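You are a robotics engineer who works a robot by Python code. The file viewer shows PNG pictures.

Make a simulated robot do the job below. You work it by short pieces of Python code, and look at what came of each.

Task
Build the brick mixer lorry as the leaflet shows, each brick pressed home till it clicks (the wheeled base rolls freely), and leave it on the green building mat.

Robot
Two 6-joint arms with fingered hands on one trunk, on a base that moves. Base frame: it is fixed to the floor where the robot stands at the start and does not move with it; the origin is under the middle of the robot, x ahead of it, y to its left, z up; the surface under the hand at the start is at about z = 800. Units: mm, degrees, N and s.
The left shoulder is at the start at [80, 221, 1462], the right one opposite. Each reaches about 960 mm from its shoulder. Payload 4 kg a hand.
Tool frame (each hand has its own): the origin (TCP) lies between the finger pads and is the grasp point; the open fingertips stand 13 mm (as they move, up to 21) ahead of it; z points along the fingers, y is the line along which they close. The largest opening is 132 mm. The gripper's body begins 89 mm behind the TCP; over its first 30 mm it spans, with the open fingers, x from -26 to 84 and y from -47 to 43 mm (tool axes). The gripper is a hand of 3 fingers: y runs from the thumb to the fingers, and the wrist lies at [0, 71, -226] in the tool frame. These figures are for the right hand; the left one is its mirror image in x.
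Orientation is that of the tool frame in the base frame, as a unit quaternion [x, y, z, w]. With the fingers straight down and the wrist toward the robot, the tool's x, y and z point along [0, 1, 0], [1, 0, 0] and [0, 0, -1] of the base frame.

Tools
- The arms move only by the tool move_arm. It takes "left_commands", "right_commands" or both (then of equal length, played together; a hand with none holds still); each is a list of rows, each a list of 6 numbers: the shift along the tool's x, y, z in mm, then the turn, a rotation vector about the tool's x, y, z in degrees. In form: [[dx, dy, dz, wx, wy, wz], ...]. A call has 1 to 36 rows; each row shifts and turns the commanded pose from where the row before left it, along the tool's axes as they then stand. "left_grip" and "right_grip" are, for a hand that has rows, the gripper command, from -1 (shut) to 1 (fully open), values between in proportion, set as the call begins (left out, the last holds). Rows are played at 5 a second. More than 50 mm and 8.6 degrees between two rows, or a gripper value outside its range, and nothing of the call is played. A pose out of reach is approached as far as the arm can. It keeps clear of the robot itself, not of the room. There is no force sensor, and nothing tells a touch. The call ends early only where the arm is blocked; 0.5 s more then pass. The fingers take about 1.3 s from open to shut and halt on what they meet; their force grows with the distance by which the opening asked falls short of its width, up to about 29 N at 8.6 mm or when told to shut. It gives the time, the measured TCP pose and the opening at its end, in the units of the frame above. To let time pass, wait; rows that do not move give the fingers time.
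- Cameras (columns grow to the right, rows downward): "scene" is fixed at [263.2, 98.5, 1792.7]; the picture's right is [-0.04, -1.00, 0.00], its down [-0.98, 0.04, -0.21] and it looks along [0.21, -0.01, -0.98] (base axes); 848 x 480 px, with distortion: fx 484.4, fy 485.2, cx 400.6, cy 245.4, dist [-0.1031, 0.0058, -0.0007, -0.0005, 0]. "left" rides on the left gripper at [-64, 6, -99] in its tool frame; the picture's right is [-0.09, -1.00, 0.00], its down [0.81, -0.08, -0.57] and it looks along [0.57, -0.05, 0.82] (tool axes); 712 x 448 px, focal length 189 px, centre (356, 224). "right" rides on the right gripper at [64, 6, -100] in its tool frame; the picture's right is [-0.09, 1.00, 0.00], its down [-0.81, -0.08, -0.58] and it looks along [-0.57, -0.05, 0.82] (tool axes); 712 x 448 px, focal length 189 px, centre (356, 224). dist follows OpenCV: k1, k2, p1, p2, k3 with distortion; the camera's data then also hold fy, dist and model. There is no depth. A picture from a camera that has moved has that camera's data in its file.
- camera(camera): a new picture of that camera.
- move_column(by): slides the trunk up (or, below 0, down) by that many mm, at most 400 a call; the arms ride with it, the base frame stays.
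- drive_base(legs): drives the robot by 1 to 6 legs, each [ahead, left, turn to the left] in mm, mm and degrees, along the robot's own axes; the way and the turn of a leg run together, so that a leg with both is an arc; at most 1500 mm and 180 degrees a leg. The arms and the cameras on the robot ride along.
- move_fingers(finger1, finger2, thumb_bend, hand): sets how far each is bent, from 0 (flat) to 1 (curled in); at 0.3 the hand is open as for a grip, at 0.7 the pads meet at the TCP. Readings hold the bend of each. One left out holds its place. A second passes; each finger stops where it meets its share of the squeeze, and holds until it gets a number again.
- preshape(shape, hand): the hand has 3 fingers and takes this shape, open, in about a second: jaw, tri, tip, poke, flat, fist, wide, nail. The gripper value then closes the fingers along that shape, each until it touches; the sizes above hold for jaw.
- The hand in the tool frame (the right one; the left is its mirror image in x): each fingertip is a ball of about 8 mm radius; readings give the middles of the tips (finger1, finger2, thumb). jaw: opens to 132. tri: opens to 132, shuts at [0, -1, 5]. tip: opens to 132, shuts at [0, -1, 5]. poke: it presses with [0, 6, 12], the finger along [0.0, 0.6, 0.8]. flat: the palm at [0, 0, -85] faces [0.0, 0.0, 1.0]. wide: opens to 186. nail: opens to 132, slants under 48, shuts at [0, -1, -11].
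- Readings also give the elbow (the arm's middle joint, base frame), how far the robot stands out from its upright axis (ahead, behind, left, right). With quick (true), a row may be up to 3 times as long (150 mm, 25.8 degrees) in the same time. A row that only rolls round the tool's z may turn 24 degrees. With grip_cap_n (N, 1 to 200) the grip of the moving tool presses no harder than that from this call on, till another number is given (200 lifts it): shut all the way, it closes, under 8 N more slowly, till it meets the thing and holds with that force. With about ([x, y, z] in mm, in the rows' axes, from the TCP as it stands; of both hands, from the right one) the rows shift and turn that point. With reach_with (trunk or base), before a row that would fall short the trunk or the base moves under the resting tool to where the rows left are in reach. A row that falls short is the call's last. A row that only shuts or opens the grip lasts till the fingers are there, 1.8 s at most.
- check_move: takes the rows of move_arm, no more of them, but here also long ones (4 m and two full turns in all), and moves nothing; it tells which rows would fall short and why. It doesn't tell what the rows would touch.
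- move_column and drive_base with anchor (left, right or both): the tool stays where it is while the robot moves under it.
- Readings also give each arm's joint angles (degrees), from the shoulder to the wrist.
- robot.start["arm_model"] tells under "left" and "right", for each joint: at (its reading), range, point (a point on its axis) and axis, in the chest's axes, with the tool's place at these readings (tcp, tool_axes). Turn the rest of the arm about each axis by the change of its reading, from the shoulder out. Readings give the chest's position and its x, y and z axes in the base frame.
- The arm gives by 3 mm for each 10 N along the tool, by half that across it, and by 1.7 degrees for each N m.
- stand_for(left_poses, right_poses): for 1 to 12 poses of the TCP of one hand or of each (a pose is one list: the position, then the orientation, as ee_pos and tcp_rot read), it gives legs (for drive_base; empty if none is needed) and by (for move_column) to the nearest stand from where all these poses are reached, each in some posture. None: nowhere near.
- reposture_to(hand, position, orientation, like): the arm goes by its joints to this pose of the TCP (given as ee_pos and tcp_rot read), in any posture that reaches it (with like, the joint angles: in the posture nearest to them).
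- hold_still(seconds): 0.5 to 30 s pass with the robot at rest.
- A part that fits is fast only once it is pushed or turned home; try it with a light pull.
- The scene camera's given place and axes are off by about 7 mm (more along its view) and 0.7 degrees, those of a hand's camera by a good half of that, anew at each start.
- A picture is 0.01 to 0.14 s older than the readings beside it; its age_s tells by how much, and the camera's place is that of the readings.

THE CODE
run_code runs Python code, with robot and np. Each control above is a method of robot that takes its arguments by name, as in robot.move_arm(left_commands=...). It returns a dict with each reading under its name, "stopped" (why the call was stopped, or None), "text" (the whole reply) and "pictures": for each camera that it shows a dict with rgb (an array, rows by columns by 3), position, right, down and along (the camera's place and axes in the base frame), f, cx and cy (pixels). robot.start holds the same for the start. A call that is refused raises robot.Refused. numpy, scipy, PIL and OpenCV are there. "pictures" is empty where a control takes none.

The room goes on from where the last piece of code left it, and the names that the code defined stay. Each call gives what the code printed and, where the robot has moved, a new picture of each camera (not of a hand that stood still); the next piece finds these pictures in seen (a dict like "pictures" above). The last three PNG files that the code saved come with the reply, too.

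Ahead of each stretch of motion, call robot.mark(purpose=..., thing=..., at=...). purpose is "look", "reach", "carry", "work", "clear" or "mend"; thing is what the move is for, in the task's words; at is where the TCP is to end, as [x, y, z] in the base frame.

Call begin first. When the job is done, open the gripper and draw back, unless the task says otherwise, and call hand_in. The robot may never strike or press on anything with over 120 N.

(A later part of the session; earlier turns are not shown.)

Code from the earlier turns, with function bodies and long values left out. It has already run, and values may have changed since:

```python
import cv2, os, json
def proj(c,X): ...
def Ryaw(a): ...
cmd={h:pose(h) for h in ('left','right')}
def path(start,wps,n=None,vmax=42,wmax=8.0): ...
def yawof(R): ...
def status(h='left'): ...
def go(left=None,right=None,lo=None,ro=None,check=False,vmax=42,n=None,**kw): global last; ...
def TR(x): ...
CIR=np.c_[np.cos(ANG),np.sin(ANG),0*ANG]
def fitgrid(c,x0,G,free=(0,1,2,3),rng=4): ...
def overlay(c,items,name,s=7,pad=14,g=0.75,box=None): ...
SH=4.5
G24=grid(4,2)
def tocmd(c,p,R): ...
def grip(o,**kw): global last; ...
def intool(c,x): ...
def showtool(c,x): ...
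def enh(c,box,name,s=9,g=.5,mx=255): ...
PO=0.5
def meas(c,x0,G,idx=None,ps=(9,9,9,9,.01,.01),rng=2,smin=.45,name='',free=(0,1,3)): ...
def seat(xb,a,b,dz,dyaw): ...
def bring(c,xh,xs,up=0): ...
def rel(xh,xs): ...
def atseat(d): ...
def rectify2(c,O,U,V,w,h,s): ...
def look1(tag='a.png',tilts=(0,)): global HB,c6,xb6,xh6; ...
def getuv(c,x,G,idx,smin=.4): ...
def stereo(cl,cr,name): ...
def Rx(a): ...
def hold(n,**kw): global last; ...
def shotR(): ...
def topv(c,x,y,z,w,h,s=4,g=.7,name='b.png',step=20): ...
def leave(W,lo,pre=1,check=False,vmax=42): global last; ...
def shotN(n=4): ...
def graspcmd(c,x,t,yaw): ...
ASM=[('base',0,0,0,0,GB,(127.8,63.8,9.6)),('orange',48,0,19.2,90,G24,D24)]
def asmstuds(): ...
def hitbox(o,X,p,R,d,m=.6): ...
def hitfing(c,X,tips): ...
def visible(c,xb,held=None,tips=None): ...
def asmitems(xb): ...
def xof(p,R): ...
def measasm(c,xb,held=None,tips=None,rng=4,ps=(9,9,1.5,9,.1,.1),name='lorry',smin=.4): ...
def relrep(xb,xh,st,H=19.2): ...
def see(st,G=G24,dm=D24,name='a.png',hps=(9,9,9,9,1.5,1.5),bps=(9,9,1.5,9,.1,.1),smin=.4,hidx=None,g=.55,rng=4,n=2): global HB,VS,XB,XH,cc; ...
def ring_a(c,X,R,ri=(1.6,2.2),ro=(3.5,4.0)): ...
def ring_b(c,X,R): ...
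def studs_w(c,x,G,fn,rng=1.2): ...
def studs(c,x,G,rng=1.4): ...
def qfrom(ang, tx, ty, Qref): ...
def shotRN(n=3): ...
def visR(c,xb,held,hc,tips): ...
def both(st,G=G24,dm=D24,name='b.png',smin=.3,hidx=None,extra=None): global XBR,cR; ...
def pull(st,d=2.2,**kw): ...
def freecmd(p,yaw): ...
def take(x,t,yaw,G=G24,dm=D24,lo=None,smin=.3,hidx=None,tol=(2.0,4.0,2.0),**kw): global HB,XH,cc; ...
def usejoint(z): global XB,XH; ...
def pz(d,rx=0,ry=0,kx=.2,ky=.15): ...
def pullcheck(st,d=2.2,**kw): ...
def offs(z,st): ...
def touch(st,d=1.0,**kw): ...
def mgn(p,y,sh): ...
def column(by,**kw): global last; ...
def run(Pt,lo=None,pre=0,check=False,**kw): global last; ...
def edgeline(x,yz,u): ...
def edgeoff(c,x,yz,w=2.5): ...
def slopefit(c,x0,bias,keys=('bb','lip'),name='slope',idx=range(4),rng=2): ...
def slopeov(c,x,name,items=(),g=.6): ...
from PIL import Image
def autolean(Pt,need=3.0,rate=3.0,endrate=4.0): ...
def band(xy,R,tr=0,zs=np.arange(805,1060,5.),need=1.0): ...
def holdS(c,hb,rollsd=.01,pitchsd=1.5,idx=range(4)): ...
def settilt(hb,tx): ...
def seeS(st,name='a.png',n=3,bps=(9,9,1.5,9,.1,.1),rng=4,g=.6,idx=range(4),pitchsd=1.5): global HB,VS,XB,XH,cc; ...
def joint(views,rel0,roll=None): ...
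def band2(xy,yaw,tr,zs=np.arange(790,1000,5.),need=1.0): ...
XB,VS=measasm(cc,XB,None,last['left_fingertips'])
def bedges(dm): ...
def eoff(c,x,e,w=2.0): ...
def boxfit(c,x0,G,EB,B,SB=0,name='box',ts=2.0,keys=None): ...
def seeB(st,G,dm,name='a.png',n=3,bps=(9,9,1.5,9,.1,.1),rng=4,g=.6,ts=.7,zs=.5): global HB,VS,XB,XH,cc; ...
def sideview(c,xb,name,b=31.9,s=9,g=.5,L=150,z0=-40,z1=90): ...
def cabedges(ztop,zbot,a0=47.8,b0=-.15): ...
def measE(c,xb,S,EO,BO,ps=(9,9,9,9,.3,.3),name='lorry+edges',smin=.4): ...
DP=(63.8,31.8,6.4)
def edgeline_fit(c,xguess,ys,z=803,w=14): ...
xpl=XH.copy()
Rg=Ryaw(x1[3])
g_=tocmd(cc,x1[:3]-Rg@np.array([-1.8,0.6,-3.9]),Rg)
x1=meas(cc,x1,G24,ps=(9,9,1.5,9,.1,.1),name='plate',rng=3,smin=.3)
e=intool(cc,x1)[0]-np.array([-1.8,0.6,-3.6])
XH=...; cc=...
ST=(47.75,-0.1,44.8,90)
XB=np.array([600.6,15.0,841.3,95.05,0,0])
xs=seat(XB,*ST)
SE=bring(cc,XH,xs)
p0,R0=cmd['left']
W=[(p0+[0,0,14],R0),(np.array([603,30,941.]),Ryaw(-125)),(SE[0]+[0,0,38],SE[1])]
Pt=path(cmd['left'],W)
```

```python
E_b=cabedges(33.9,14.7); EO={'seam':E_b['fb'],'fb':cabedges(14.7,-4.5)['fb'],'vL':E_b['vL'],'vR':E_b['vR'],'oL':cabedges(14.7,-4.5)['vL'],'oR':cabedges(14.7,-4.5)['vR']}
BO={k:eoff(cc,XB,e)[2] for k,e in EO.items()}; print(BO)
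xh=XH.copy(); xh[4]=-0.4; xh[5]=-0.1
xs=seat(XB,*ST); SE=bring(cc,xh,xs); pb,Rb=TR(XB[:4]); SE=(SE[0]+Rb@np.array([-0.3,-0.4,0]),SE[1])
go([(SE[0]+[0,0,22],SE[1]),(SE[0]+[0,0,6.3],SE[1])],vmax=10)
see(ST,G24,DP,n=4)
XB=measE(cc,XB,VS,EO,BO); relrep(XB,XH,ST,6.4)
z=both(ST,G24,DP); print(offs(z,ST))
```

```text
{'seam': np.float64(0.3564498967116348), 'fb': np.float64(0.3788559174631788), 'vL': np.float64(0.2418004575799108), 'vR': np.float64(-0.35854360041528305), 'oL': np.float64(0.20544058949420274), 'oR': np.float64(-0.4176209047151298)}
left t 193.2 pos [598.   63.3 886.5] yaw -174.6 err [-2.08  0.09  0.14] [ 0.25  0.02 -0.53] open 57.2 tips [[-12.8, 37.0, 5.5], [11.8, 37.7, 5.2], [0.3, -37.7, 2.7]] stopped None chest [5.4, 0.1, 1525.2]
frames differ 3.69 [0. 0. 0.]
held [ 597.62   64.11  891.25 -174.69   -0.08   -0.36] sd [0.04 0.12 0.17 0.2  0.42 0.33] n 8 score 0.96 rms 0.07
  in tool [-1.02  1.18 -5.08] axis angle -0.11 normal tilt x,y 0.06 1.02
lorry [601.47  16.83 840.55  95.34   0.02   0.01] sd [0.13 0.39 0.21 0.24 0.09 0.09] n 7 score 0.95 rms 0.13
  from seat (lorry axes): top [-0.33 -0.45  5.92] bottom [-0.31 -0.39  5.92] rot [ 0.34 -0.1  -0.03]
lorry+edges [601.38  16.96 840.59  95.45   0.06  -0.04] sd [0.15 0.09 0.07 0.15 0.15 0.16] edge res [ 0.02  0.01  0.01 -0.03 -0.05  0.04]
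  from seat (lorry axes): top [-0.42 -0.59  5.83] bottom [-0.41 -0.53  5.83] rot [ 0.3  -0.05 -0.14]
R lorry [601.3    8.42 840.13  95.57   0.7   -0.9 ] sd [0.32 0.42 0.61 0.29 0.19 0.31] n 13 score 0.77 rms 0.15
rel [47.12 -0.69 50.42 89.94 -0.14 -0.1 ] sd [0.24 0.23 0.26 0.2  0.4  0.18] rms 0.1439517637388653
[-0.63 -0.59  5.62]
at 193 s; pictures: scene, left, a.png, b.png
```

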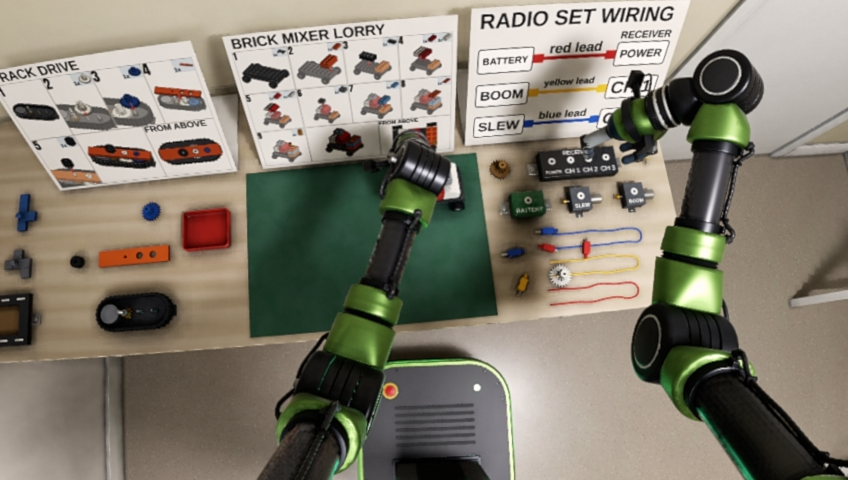

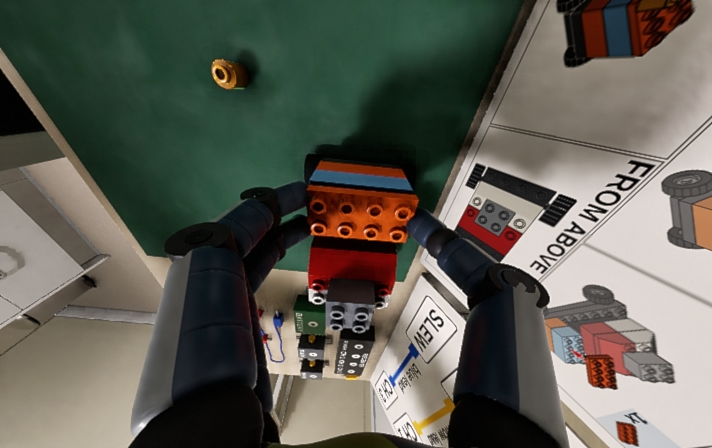

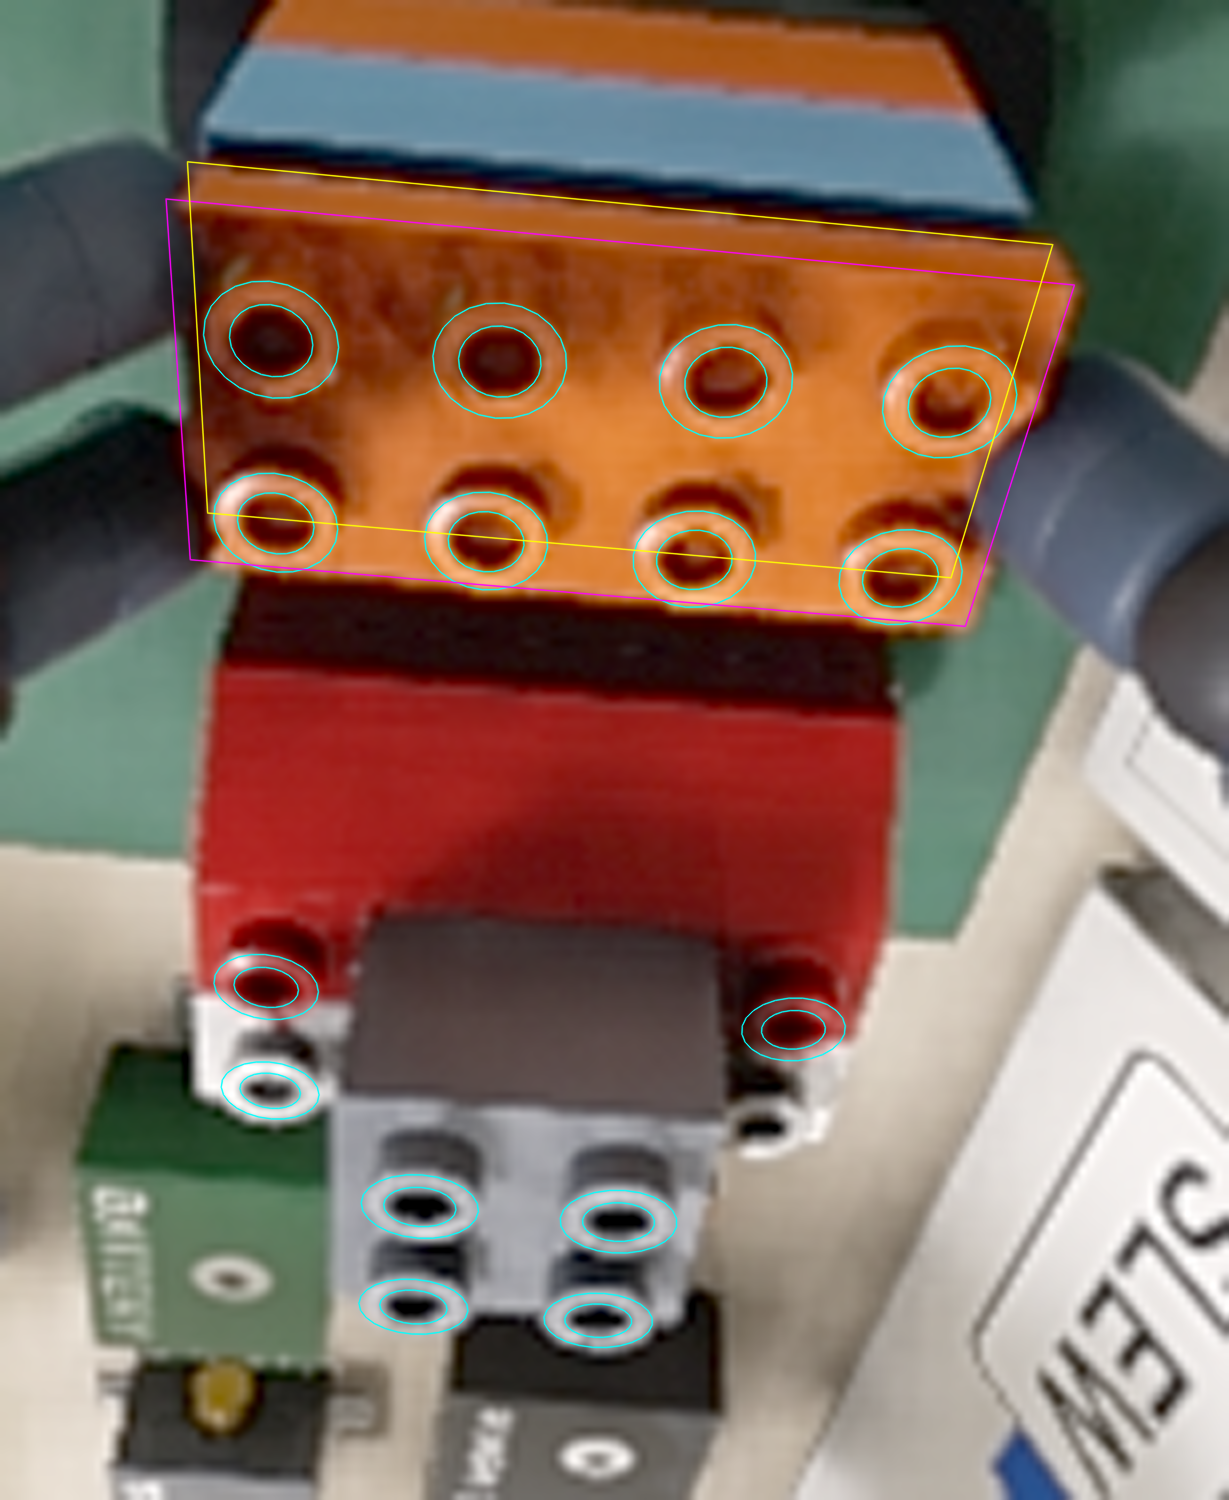

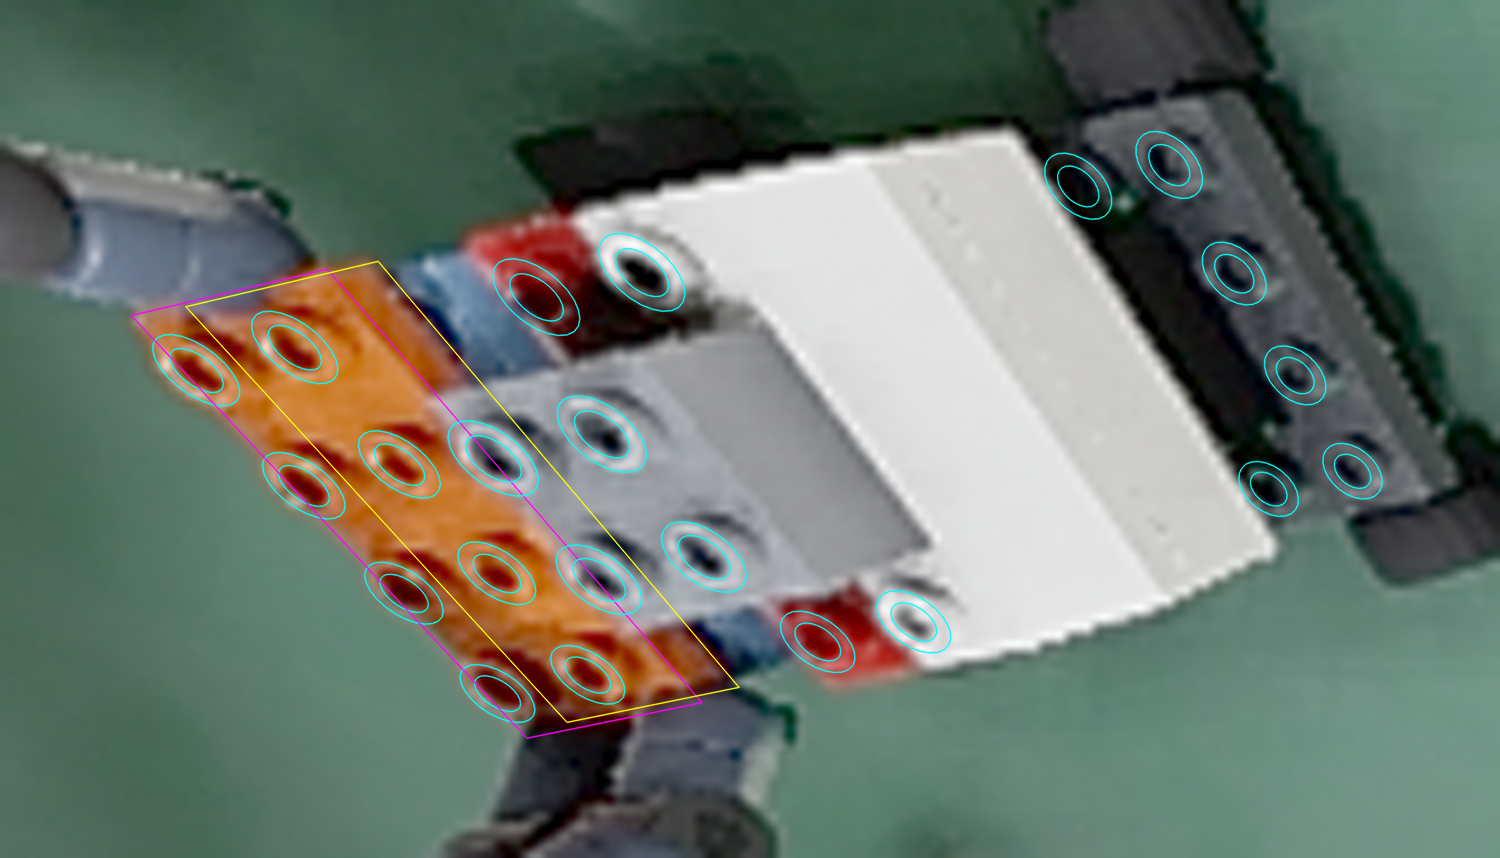

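```python
pb,Rb=TR(XB[:4])
SE=(cmd['left'][0]-Rb@np.array([-0.35,-0.5,5.8]),cmd['left'][1])
go([(SE[0]+[0,0,5.1],SE[1]),(SE[0]+[0,0,4.2],SE[1]),(SE[0]+[0,0,1.0],SE[1])],vmax=1.3)
see(ST,G24,DP,n=4,bps=(9,9,1.5,9,.2,.2),hps=(9,9,9,9,3,3))
XB=measE(cc,XB,VS,EO,BO); relrep(XB,XH,ST,6.4)
```

```text
left t 194.4 pos [597.1  63.4 883.3] yaw -174.7 err [-2.45 -0.11  1.74] [ 0.17 -0.07 -0.61] open 57.2 tips [[-12.8, 37.0, 5.5], [11.8, 37.7, 5.2], [0.3, -37.7, 2.7]] stopped None chest [4.8, 0.1, 1525.2]
frames differ 3.24 [0. 0. 0.]
held [ 597.06   64.16  889.99 -174.68    0.14   -0.18] sd [0.04 0.12 0.18 0.21 0.43 0.34] n 8 score 0.96 rms 0.08
  in tool [-1.06  1.23 -5.35] axis angle -0.05 normal tilt x,y -0.11 1.11
lorry [601.52  16.75 841.99  95.61   0.09   0.02] sd [0.17 0.38 0.19 0.25 0.14 0.16] n 7 score 0.95 rms 0.12
  from seat (lorry axes): top [-0.15 -0.03  3.22] bottom [-0.17 -0.01  3.22] rot [ 0.09  0.13 -0.29]
lorry+edges [601.51  16.82 842.03  95.53   0.11  -0.03] sd [0.14 0.09 0.07 0.14 0.14 0.16] edge res [ 0.07  0.02 -0.01  0.01 -0.03  0.06]
  from seat (lorry axes): top [-0.18  0.05  3.14] bottom [-0.21  0.06  3.14] rot [ 0.07  0.18 -0.21]
at 194 s; pictures: scene, left, a.png
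```

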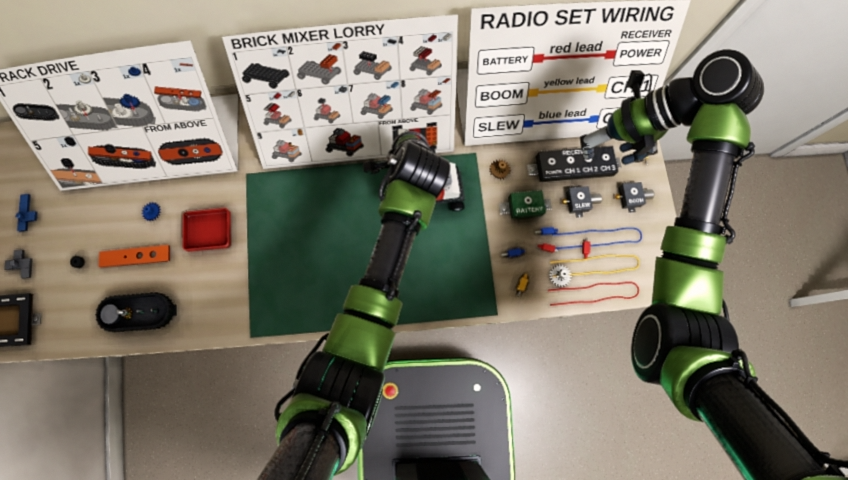

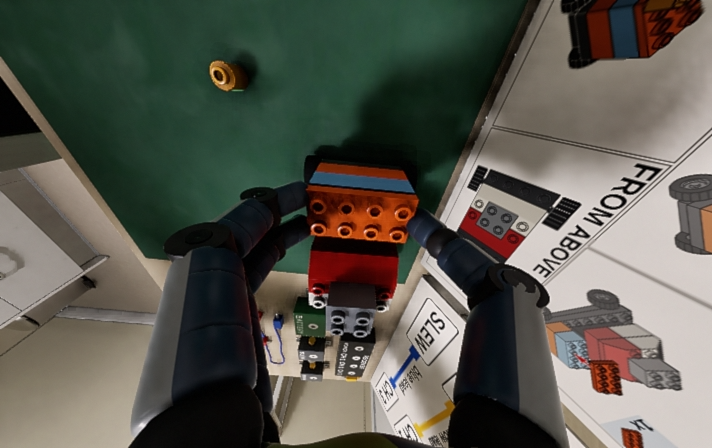

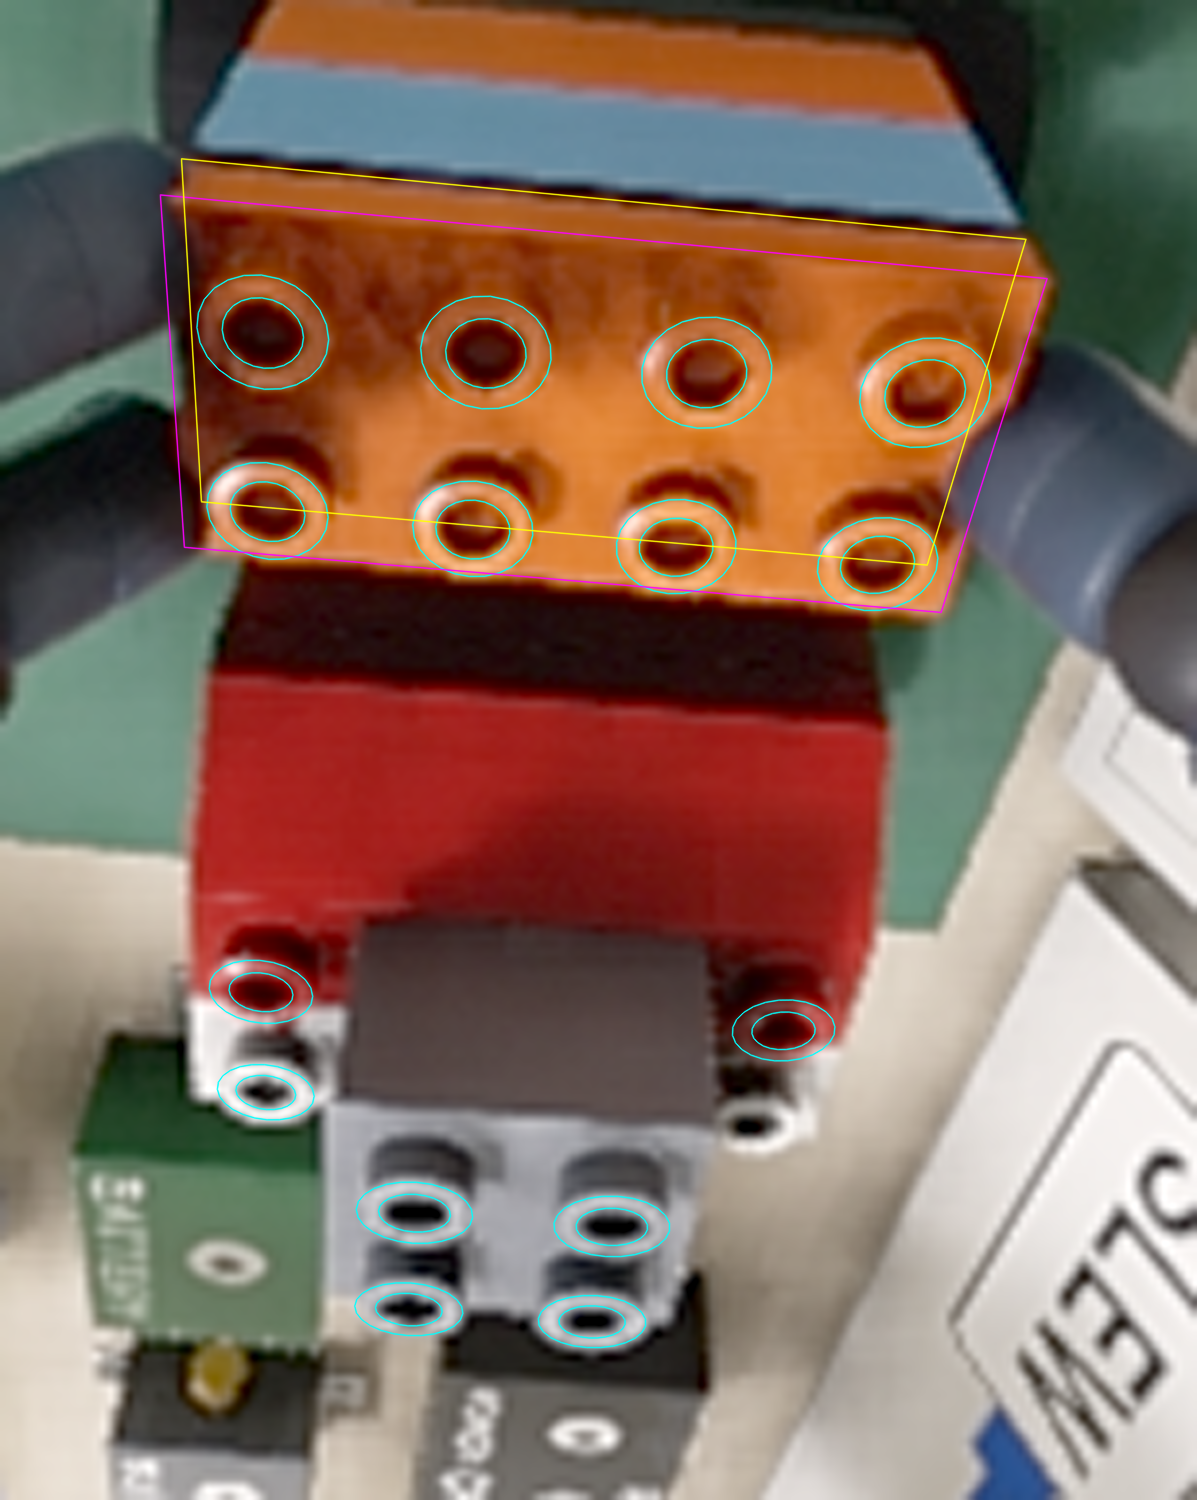

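```python
robot.mark(purpose='work',thing='orange plate',at=[598,63,879])
go([pz(-15.5,rx=1.0,ry=0.9)],vmax=4)
see(ST,G24,DP,n=4,bps=(9,9,4,9,1,1),hps=(9,9,9,9,3,3))
XB=measE(cc,XB,VS,EO,BO,ps=(9,9,9,9,1,1)); relrep(XB,XH,ST,6.4)
z=both(ST,G24,DP,hidx=None); print(offs(z,ST))
```

```text
left t 195.6 pos [596.9  64.4 877.3] yaw -174.7 err [ 0.45 -1.43 12.24] [-0.13 -0.52 -0.62] open 57.2 tips [[-12.8, 37.0, 5.5], [11.8, 37.7, 5.2], [-0.1, -36.7, 3.5]] stopped None chest [2.0, -1.3, 1525.2]
frames differ 3.19 [-0.1  0.2  0.2]
held [ 596.28   64.65  887.2  -174.86    0.13   -0.24] sd [0.04 0.12 0.18 0.21 0.43 0.34] n 8 score 0.96 rms 0.09
  in tool [-1.2   1.77 -8.16] axis angle -0.02 normal tilt x,y -1.02 1.31
lorry [600.54  17.34 842.83  95.35   0.15   0.01] sd [0.22 0.48 0.19 0.28 0.17 0.26] n 7 score 0.96 rms 0.22
  from seat (lorry axes): top [-0.26  0.04 -0.42] bottom [-0.28  0.06 -0.42] rot [ 0.09  0.13 -0.21]
lorry+edges [600.57  17.31 842.8   95.31   0.14  -0.07] sd [0.15 0.09 0.06 0.15 0.15 0.18] edge res [ 0.06  0.02  0.02 -0.01 -0.05  0.07]
  from seat (lorry axes): top [-0.16  0.1  -0.44] bottom [-0.2   0.12 -0.44] rot [ 0.1   0.2  -0.16]
R lorry [600.23   8.76 839.91  95.57   0.7   -0.33] sd [0.29 0.42 0.56 0.27 0.18 0.29] n 13 score 0.75 rms 0.13
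rel [47.51 -0.09 44.41 89.77 -0.01  0.01] sd [0.25 0.22 0.24 0.2  0.41 0.22] rms 0.17506751517846098
[-0.24  0.01 -0.39]
at 196 s; pictures: scene, left, a.png, b.png
```

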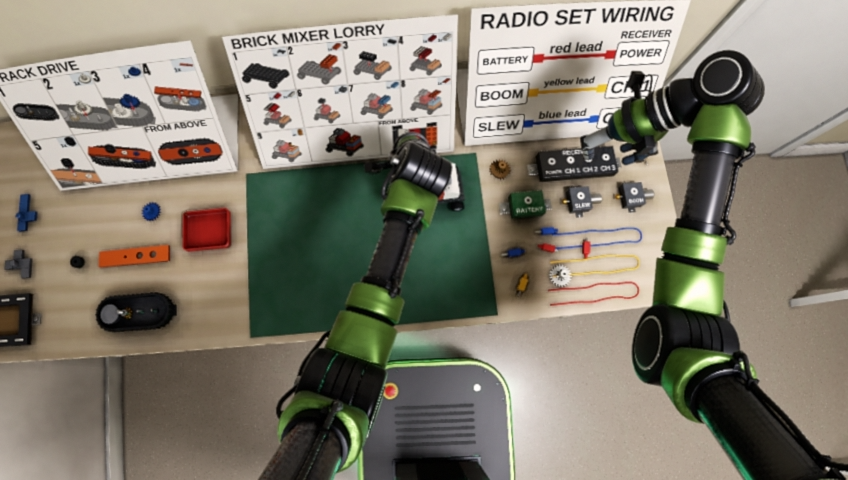

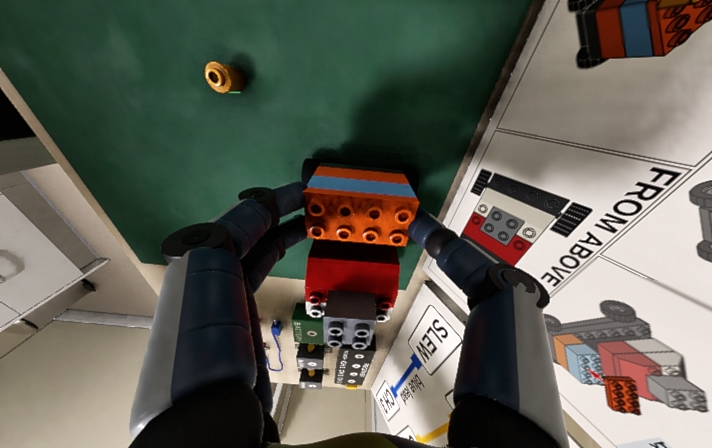

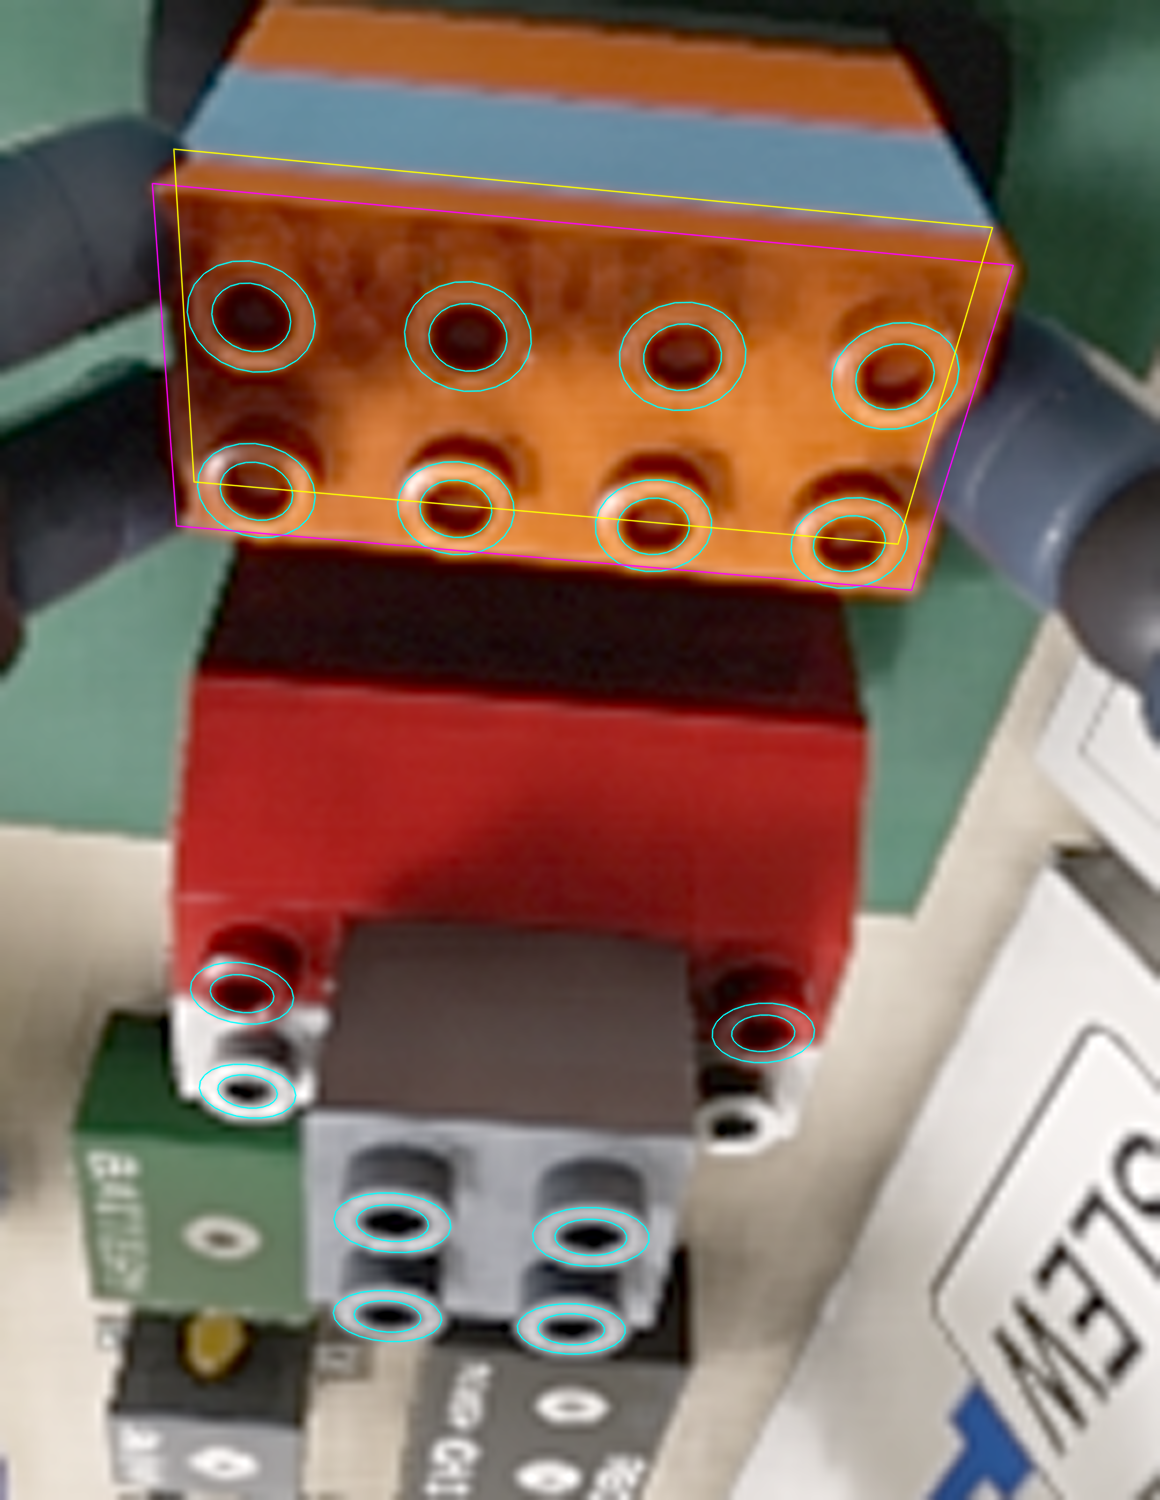

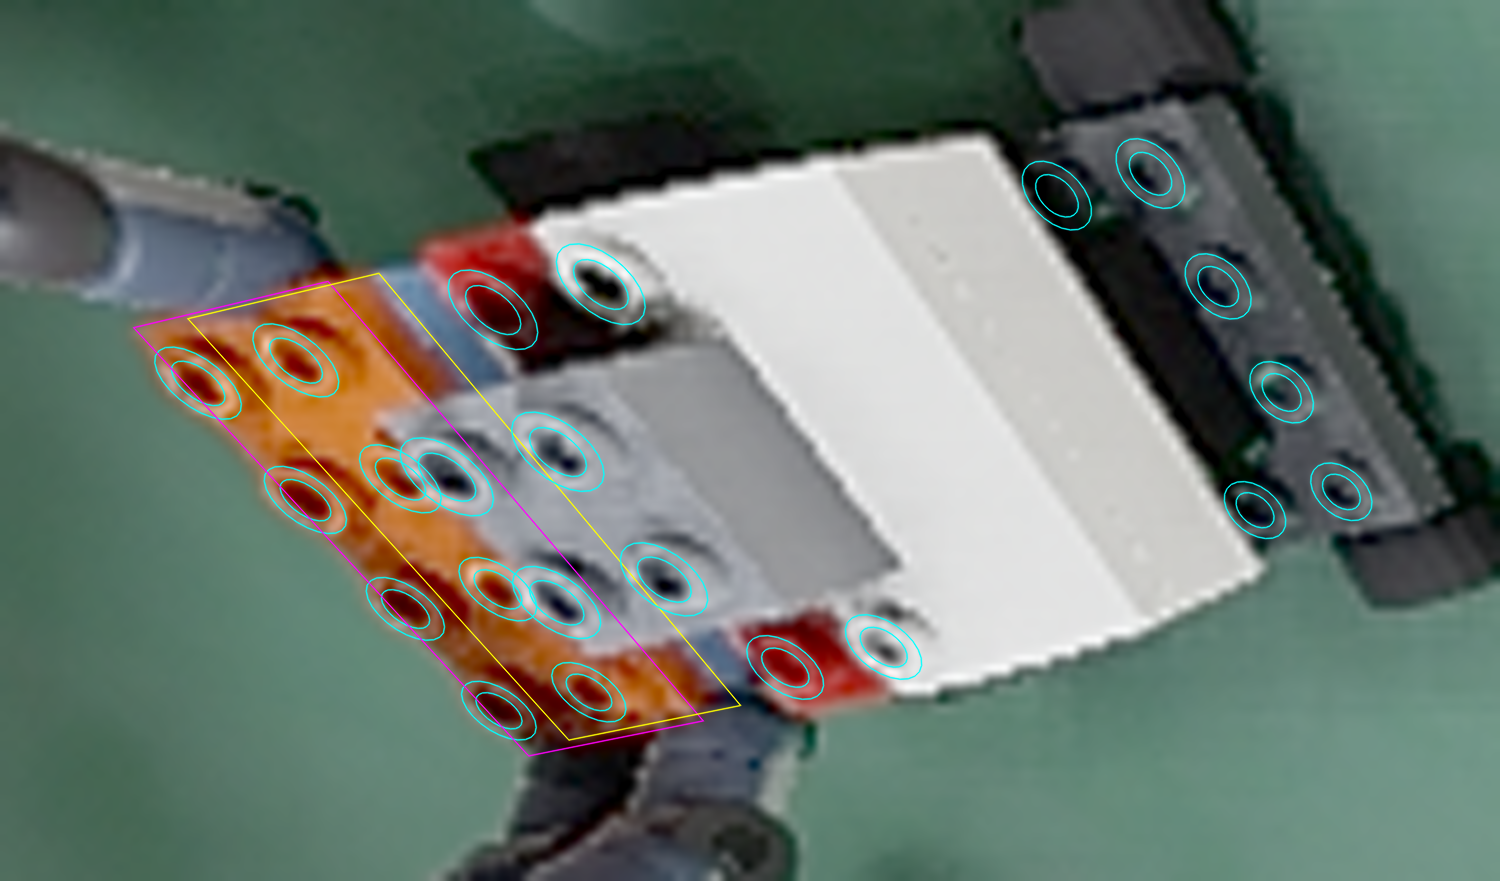

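```python
pull(ST,0.8,G=G24,dm=DP,n=3,bps=(9,9,4,9,1,2),hps=(9,9,9,9,3,3))
XB=measE(cc,XB,VS,EO,BO,ps=(9,9,9,9,1,2)); relrep(XB,XH,ST,6.4)
```

```text
left t 197.2 pos [597.   64.7 880.9] yaw -174.7 err [-2.55  1.19 -0.46] [ 0.33 -0.06 -0.62] open 57.2 tips [[-12.8, 37.0, 5.5], [11.8, 37.7, 5.2], [-0.1, -36.7, 3.5]] stopped None chest [3.4, -1.5, 1524.7]
frames differ 5.57 [-0.1  0.1 -0.1]
held [ 594.97   63.87  888.61 -174.73   -1.34    0.11] sd [0.05 0.13 0.19 0.23 0.42 0.36] n 8 score 0.95 rms 0.10
  in tool [-0.91  1.61 -6.45] axis angle -0.02 normal tilt x,y 1.19 1.30
lorry [599.37  17.7  842.94  95.45  -0.1   -1.46] sd [0.22 0.48 0.2  0.28 0.17 0.27] n 7 score 0.87 rms 0.15
  from seat (lorry axes): top [-0.23  0.01 -0.32] bottom [-0.25  0.01 -0.32] rot [-0.02  0.12 -0.18]
lorry+edges [599.42  17.68 842.9   95.4   -0.12  -1.56] sd [0.15 0.1  0.06 0.15 0.15 0.18] edge res [ 0.09  0.06 -0.02  0.02 -0.05  0.08]
  from seat (lorry axes): top [-0.12  0.09 -0.37] bottom [-0.17  0.09 -0.37] rot [ 0.01  0.22 -0.13]
at 197 s; pictures: scene, left, a.png
```

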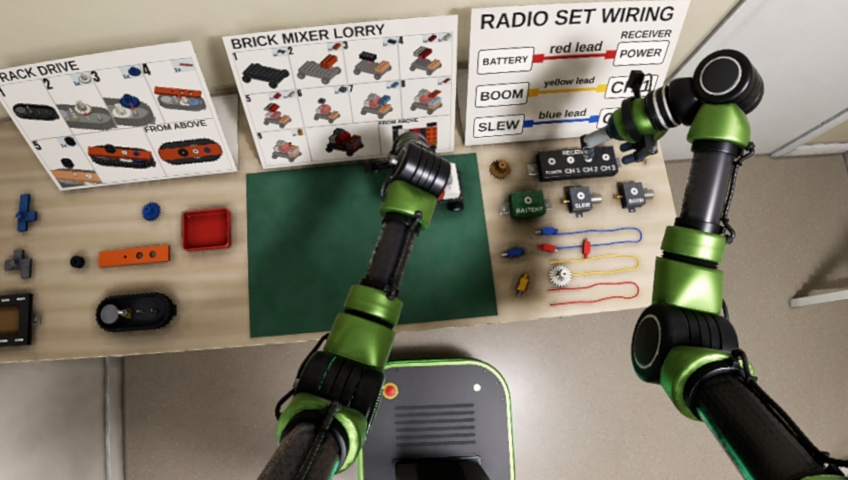

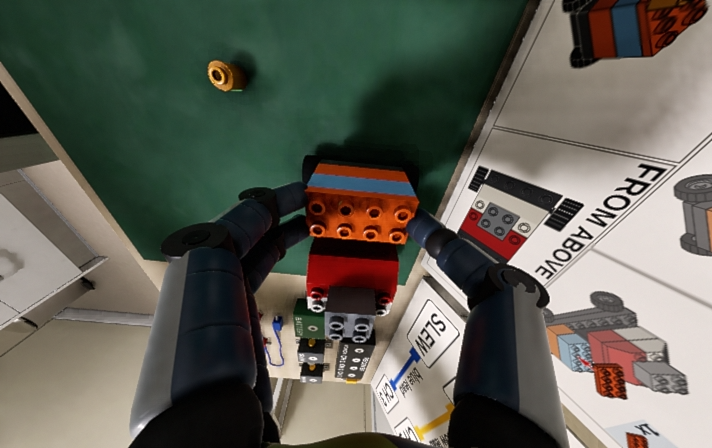

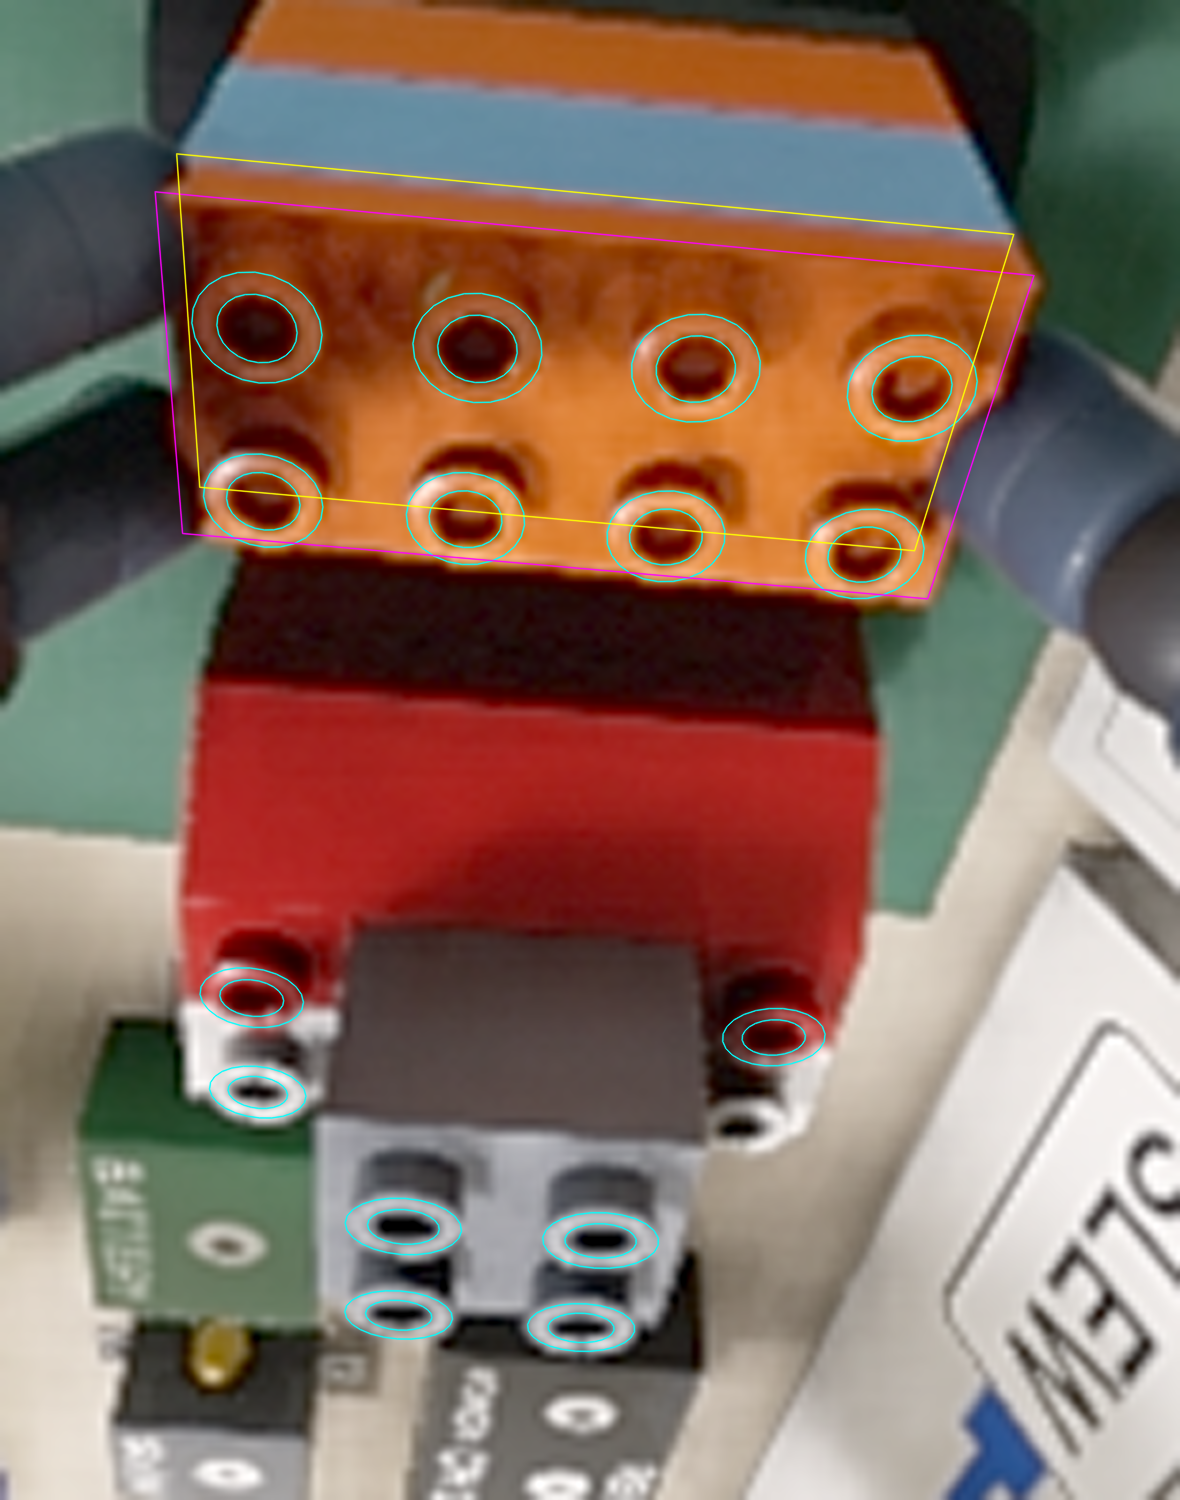

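```python
ASM.append(('plate',47.65,-0.05,44.6,90,G24,DP))
G1=np.zeros((1,3))
xbe,s_=fitgrid(cc,np.r_[493.5,117,828.2,0,0,0],G1,free=(0,1),rng=5); print(xbe,s_)
robot.mark(purpose='clear',thing='orange plate',at=[597,64,905])
go([(SE[0]+[0,0,-1.8],SE[1])],n=1)
grip(78)
W=[(SE[0]+[0,1,22],SE[1]),(np.array([560,92,908.]),Ryaw(-175)),(np.array([510,113,884.]),Ryaw(-175)),freecmd([xbe[0],xbe[1],853],-175)]
Pt=path(cmd['left'],W)
for p,R in Pt: print(p.round(0),(p+R@[0,-48,4]).round(0))
robot.mark(purpose='reach',thing='amber beacon',at=[xbe[0],xbe[1],823])
if run(Pt):
    cc=shotN(4); xbe,s_=fitgrid(cc,xbe,G1,free=(0,1),rng=4); print(xbe,s_); showtool(cc,xbe)
    u=proj(cc,xbe[None,:3])[0].astype(int); enh(cc,(u[0]-30,u[1]-35,u[0]+30,u[1]+25),'a.png',s=18,g=.7)
```

```text
[491.7  117.11 828.2    0.     0.     0.  ] 0.9914214532239335
left t 197.8 pos [597.2  63.8 880.5] yaw -174.7 err [-2.35  0.29  1.74] [ 0.41  0.03 -0.62] open 57.2 tips [[-12.8, 37.0, 5.5], [11.8, 37.7, 5.2], [-0.1, -36.7, 3.5]] stopped None chest [3.5, -1.5, 1524.8]
left t 198.9 pos [597.3  63.8 880.5] yaw -174.7 err [-2.25  0.29  1.74] [ 0.49 -0.05 -0.62] open 76.5 tips [[-11.6, 46.2, 5.6], [12.0, 45.6, 5.0], [-0.2, -47.7, 3.9]] stopped None chest [3.4, -1.5, 1524.8]
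[600.  64. 902.] [647.  69. 897.]
[564.  90. 908.] [612.  94. 904.]
[523. 108. 895.] [571. 113. 891.]
[501. 116. 871.] [549. 120. 867.]
[494. 117. 852.] [542. 121. 848.]
left t 201.2 pos [493.5 118.  853.8] yaw -175.2 err [-0.5   0.89  1.5 ] [ 0.24  0.09 -0.22] open 76.6 tips [[-11.5, 47.1, 4.6], [12.0, 45.6, 5.0], [-0.2, -47.7, 3.9]] stopped None chest [3.3, -0.9, 1523.9]
frames differ 11.61 [0. 0. 0.]
[492.16 116.83 828.2    0.     0.     0.  ] 0.9697229236269752
  in tool [ 0.24 -0.01 23.5 ] axis angle 175.16 normal tilt x,y -0.07 0.17
at 201 s; pictures: scene, left, a.png
```

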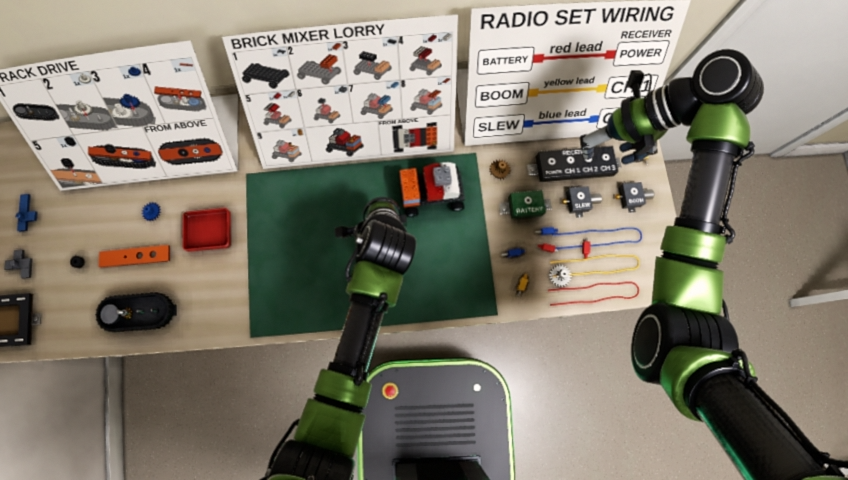

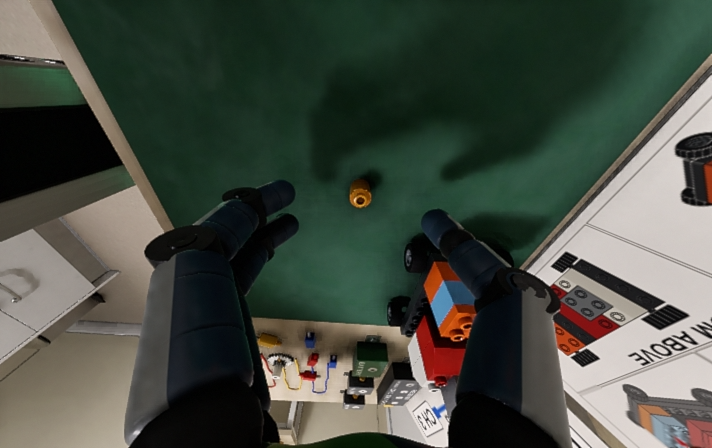

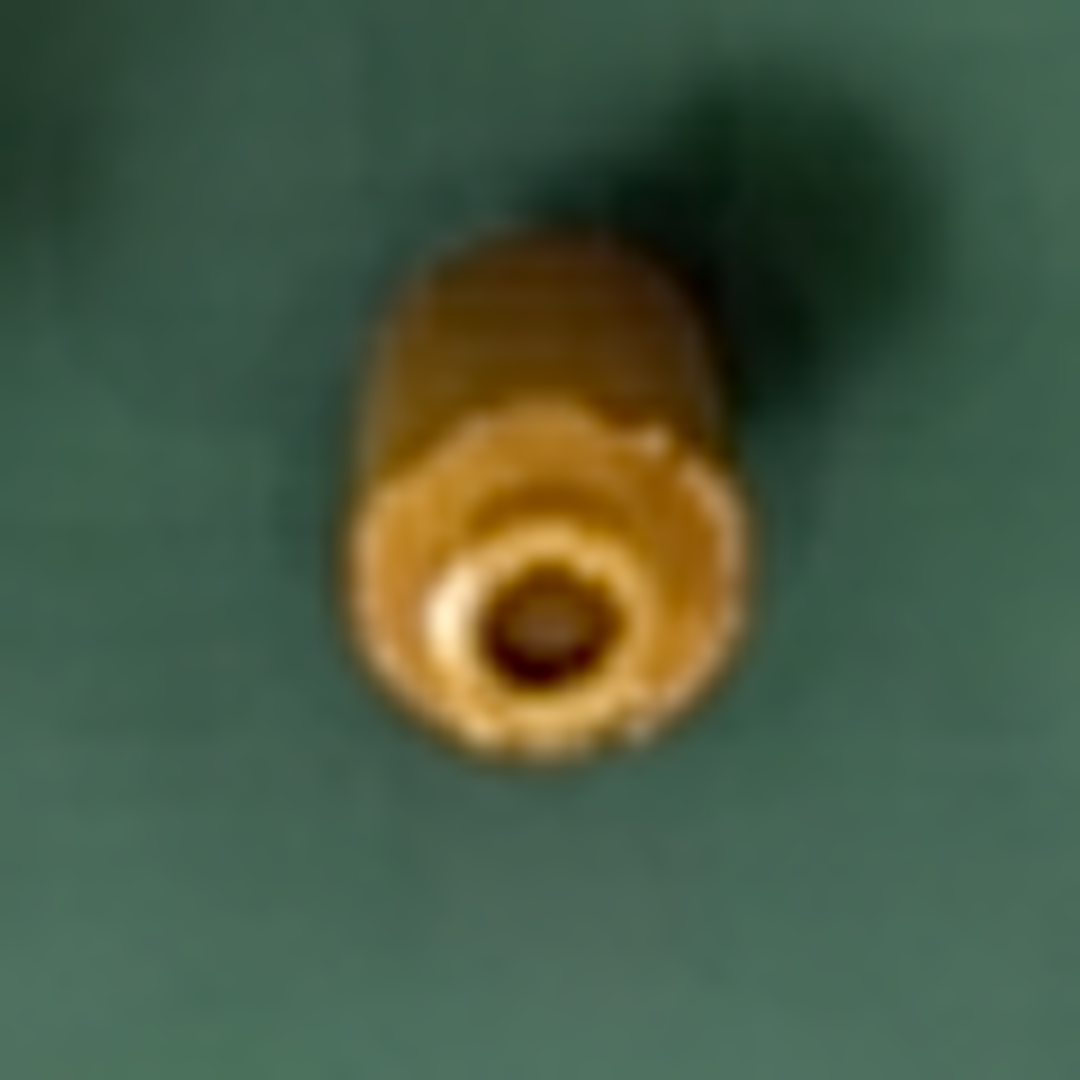

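```python
R=Ryaw(-175); xbe[2]=827.6
xbe,s_=fitgrid(cc,xbe,G1,free=(0,1),rng=2)
g_=tocmd(cc,xbe[:3]-R@np.array([0,3.5,-5.0]),R)
go([g_],lo=32,vmax=9)
cc=shotN(6); cB0=cc; xbe,s_=fitgrid(cc,xbe,G1,free=(0,1),rng=4); print(xbe,s_); showtool(cc,xbe)
def beov(c,x,name,box=None,g=.6,s=16,extra=()):
    p,R=TR(x); u=proj(c,p[None])[0].astype(int); lo=np.array(box[:2] if box else u-[45,45]); hi=np.array(box[2:] if box else u+[45,30])
    im=(255*(np.clip(c['rgb'][lo[1]:hi[1],lo[0]:hi[0]],0,255)/255.)**g).astype(np.uint8); im=cv2.resize(im,None,fx=s,fy=s,interpolation=cv2.INTER_CUBIC)
    L=[(p+(r*CIR+[0,0,z])@R.T,col) for r,z,col in ((2.9,0,(0,255,255)),(4.7,0,(0,255,255)),(7.9,-SH,(255,0,255)),(7.9,-SH-19.2,(255,255,0)))]+list(extra)
    for X,col in L: cv2.polylines(im,[(((proj(c,X)-PO-lo+.5)*s-.5)*16).astype(np.int32)],True,col,1,cv2.LINE_AA,4)
    Image.fromarray(im).save(name)
beov(cc,xbe,'a.png')
```

```text
left t 202.7 pos [495.9 116.3 822.9] yaw -175.2 err [-1.62 -0.6  -0.3 ] [ 0.39  0.03 -0.38] open 30.0 tips [[-11.9, 20.5, 4.0], [12.3, 21.0, 5.1], [-0.2, -20.6, 2.6]] stopped None chest [3.3, -0.9, 1523.9]
frames differ 6.43 [0. 0. 0.]
[492.   116.31 827.6    0.     0.     0.  ] 0.9643521214743553
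  in tool [-0.44  3.29 -4.19] axis angle 175.16 normal tilt x,y -0.10 -0.32
at 203 s; pictures: scene, left, a.png
```

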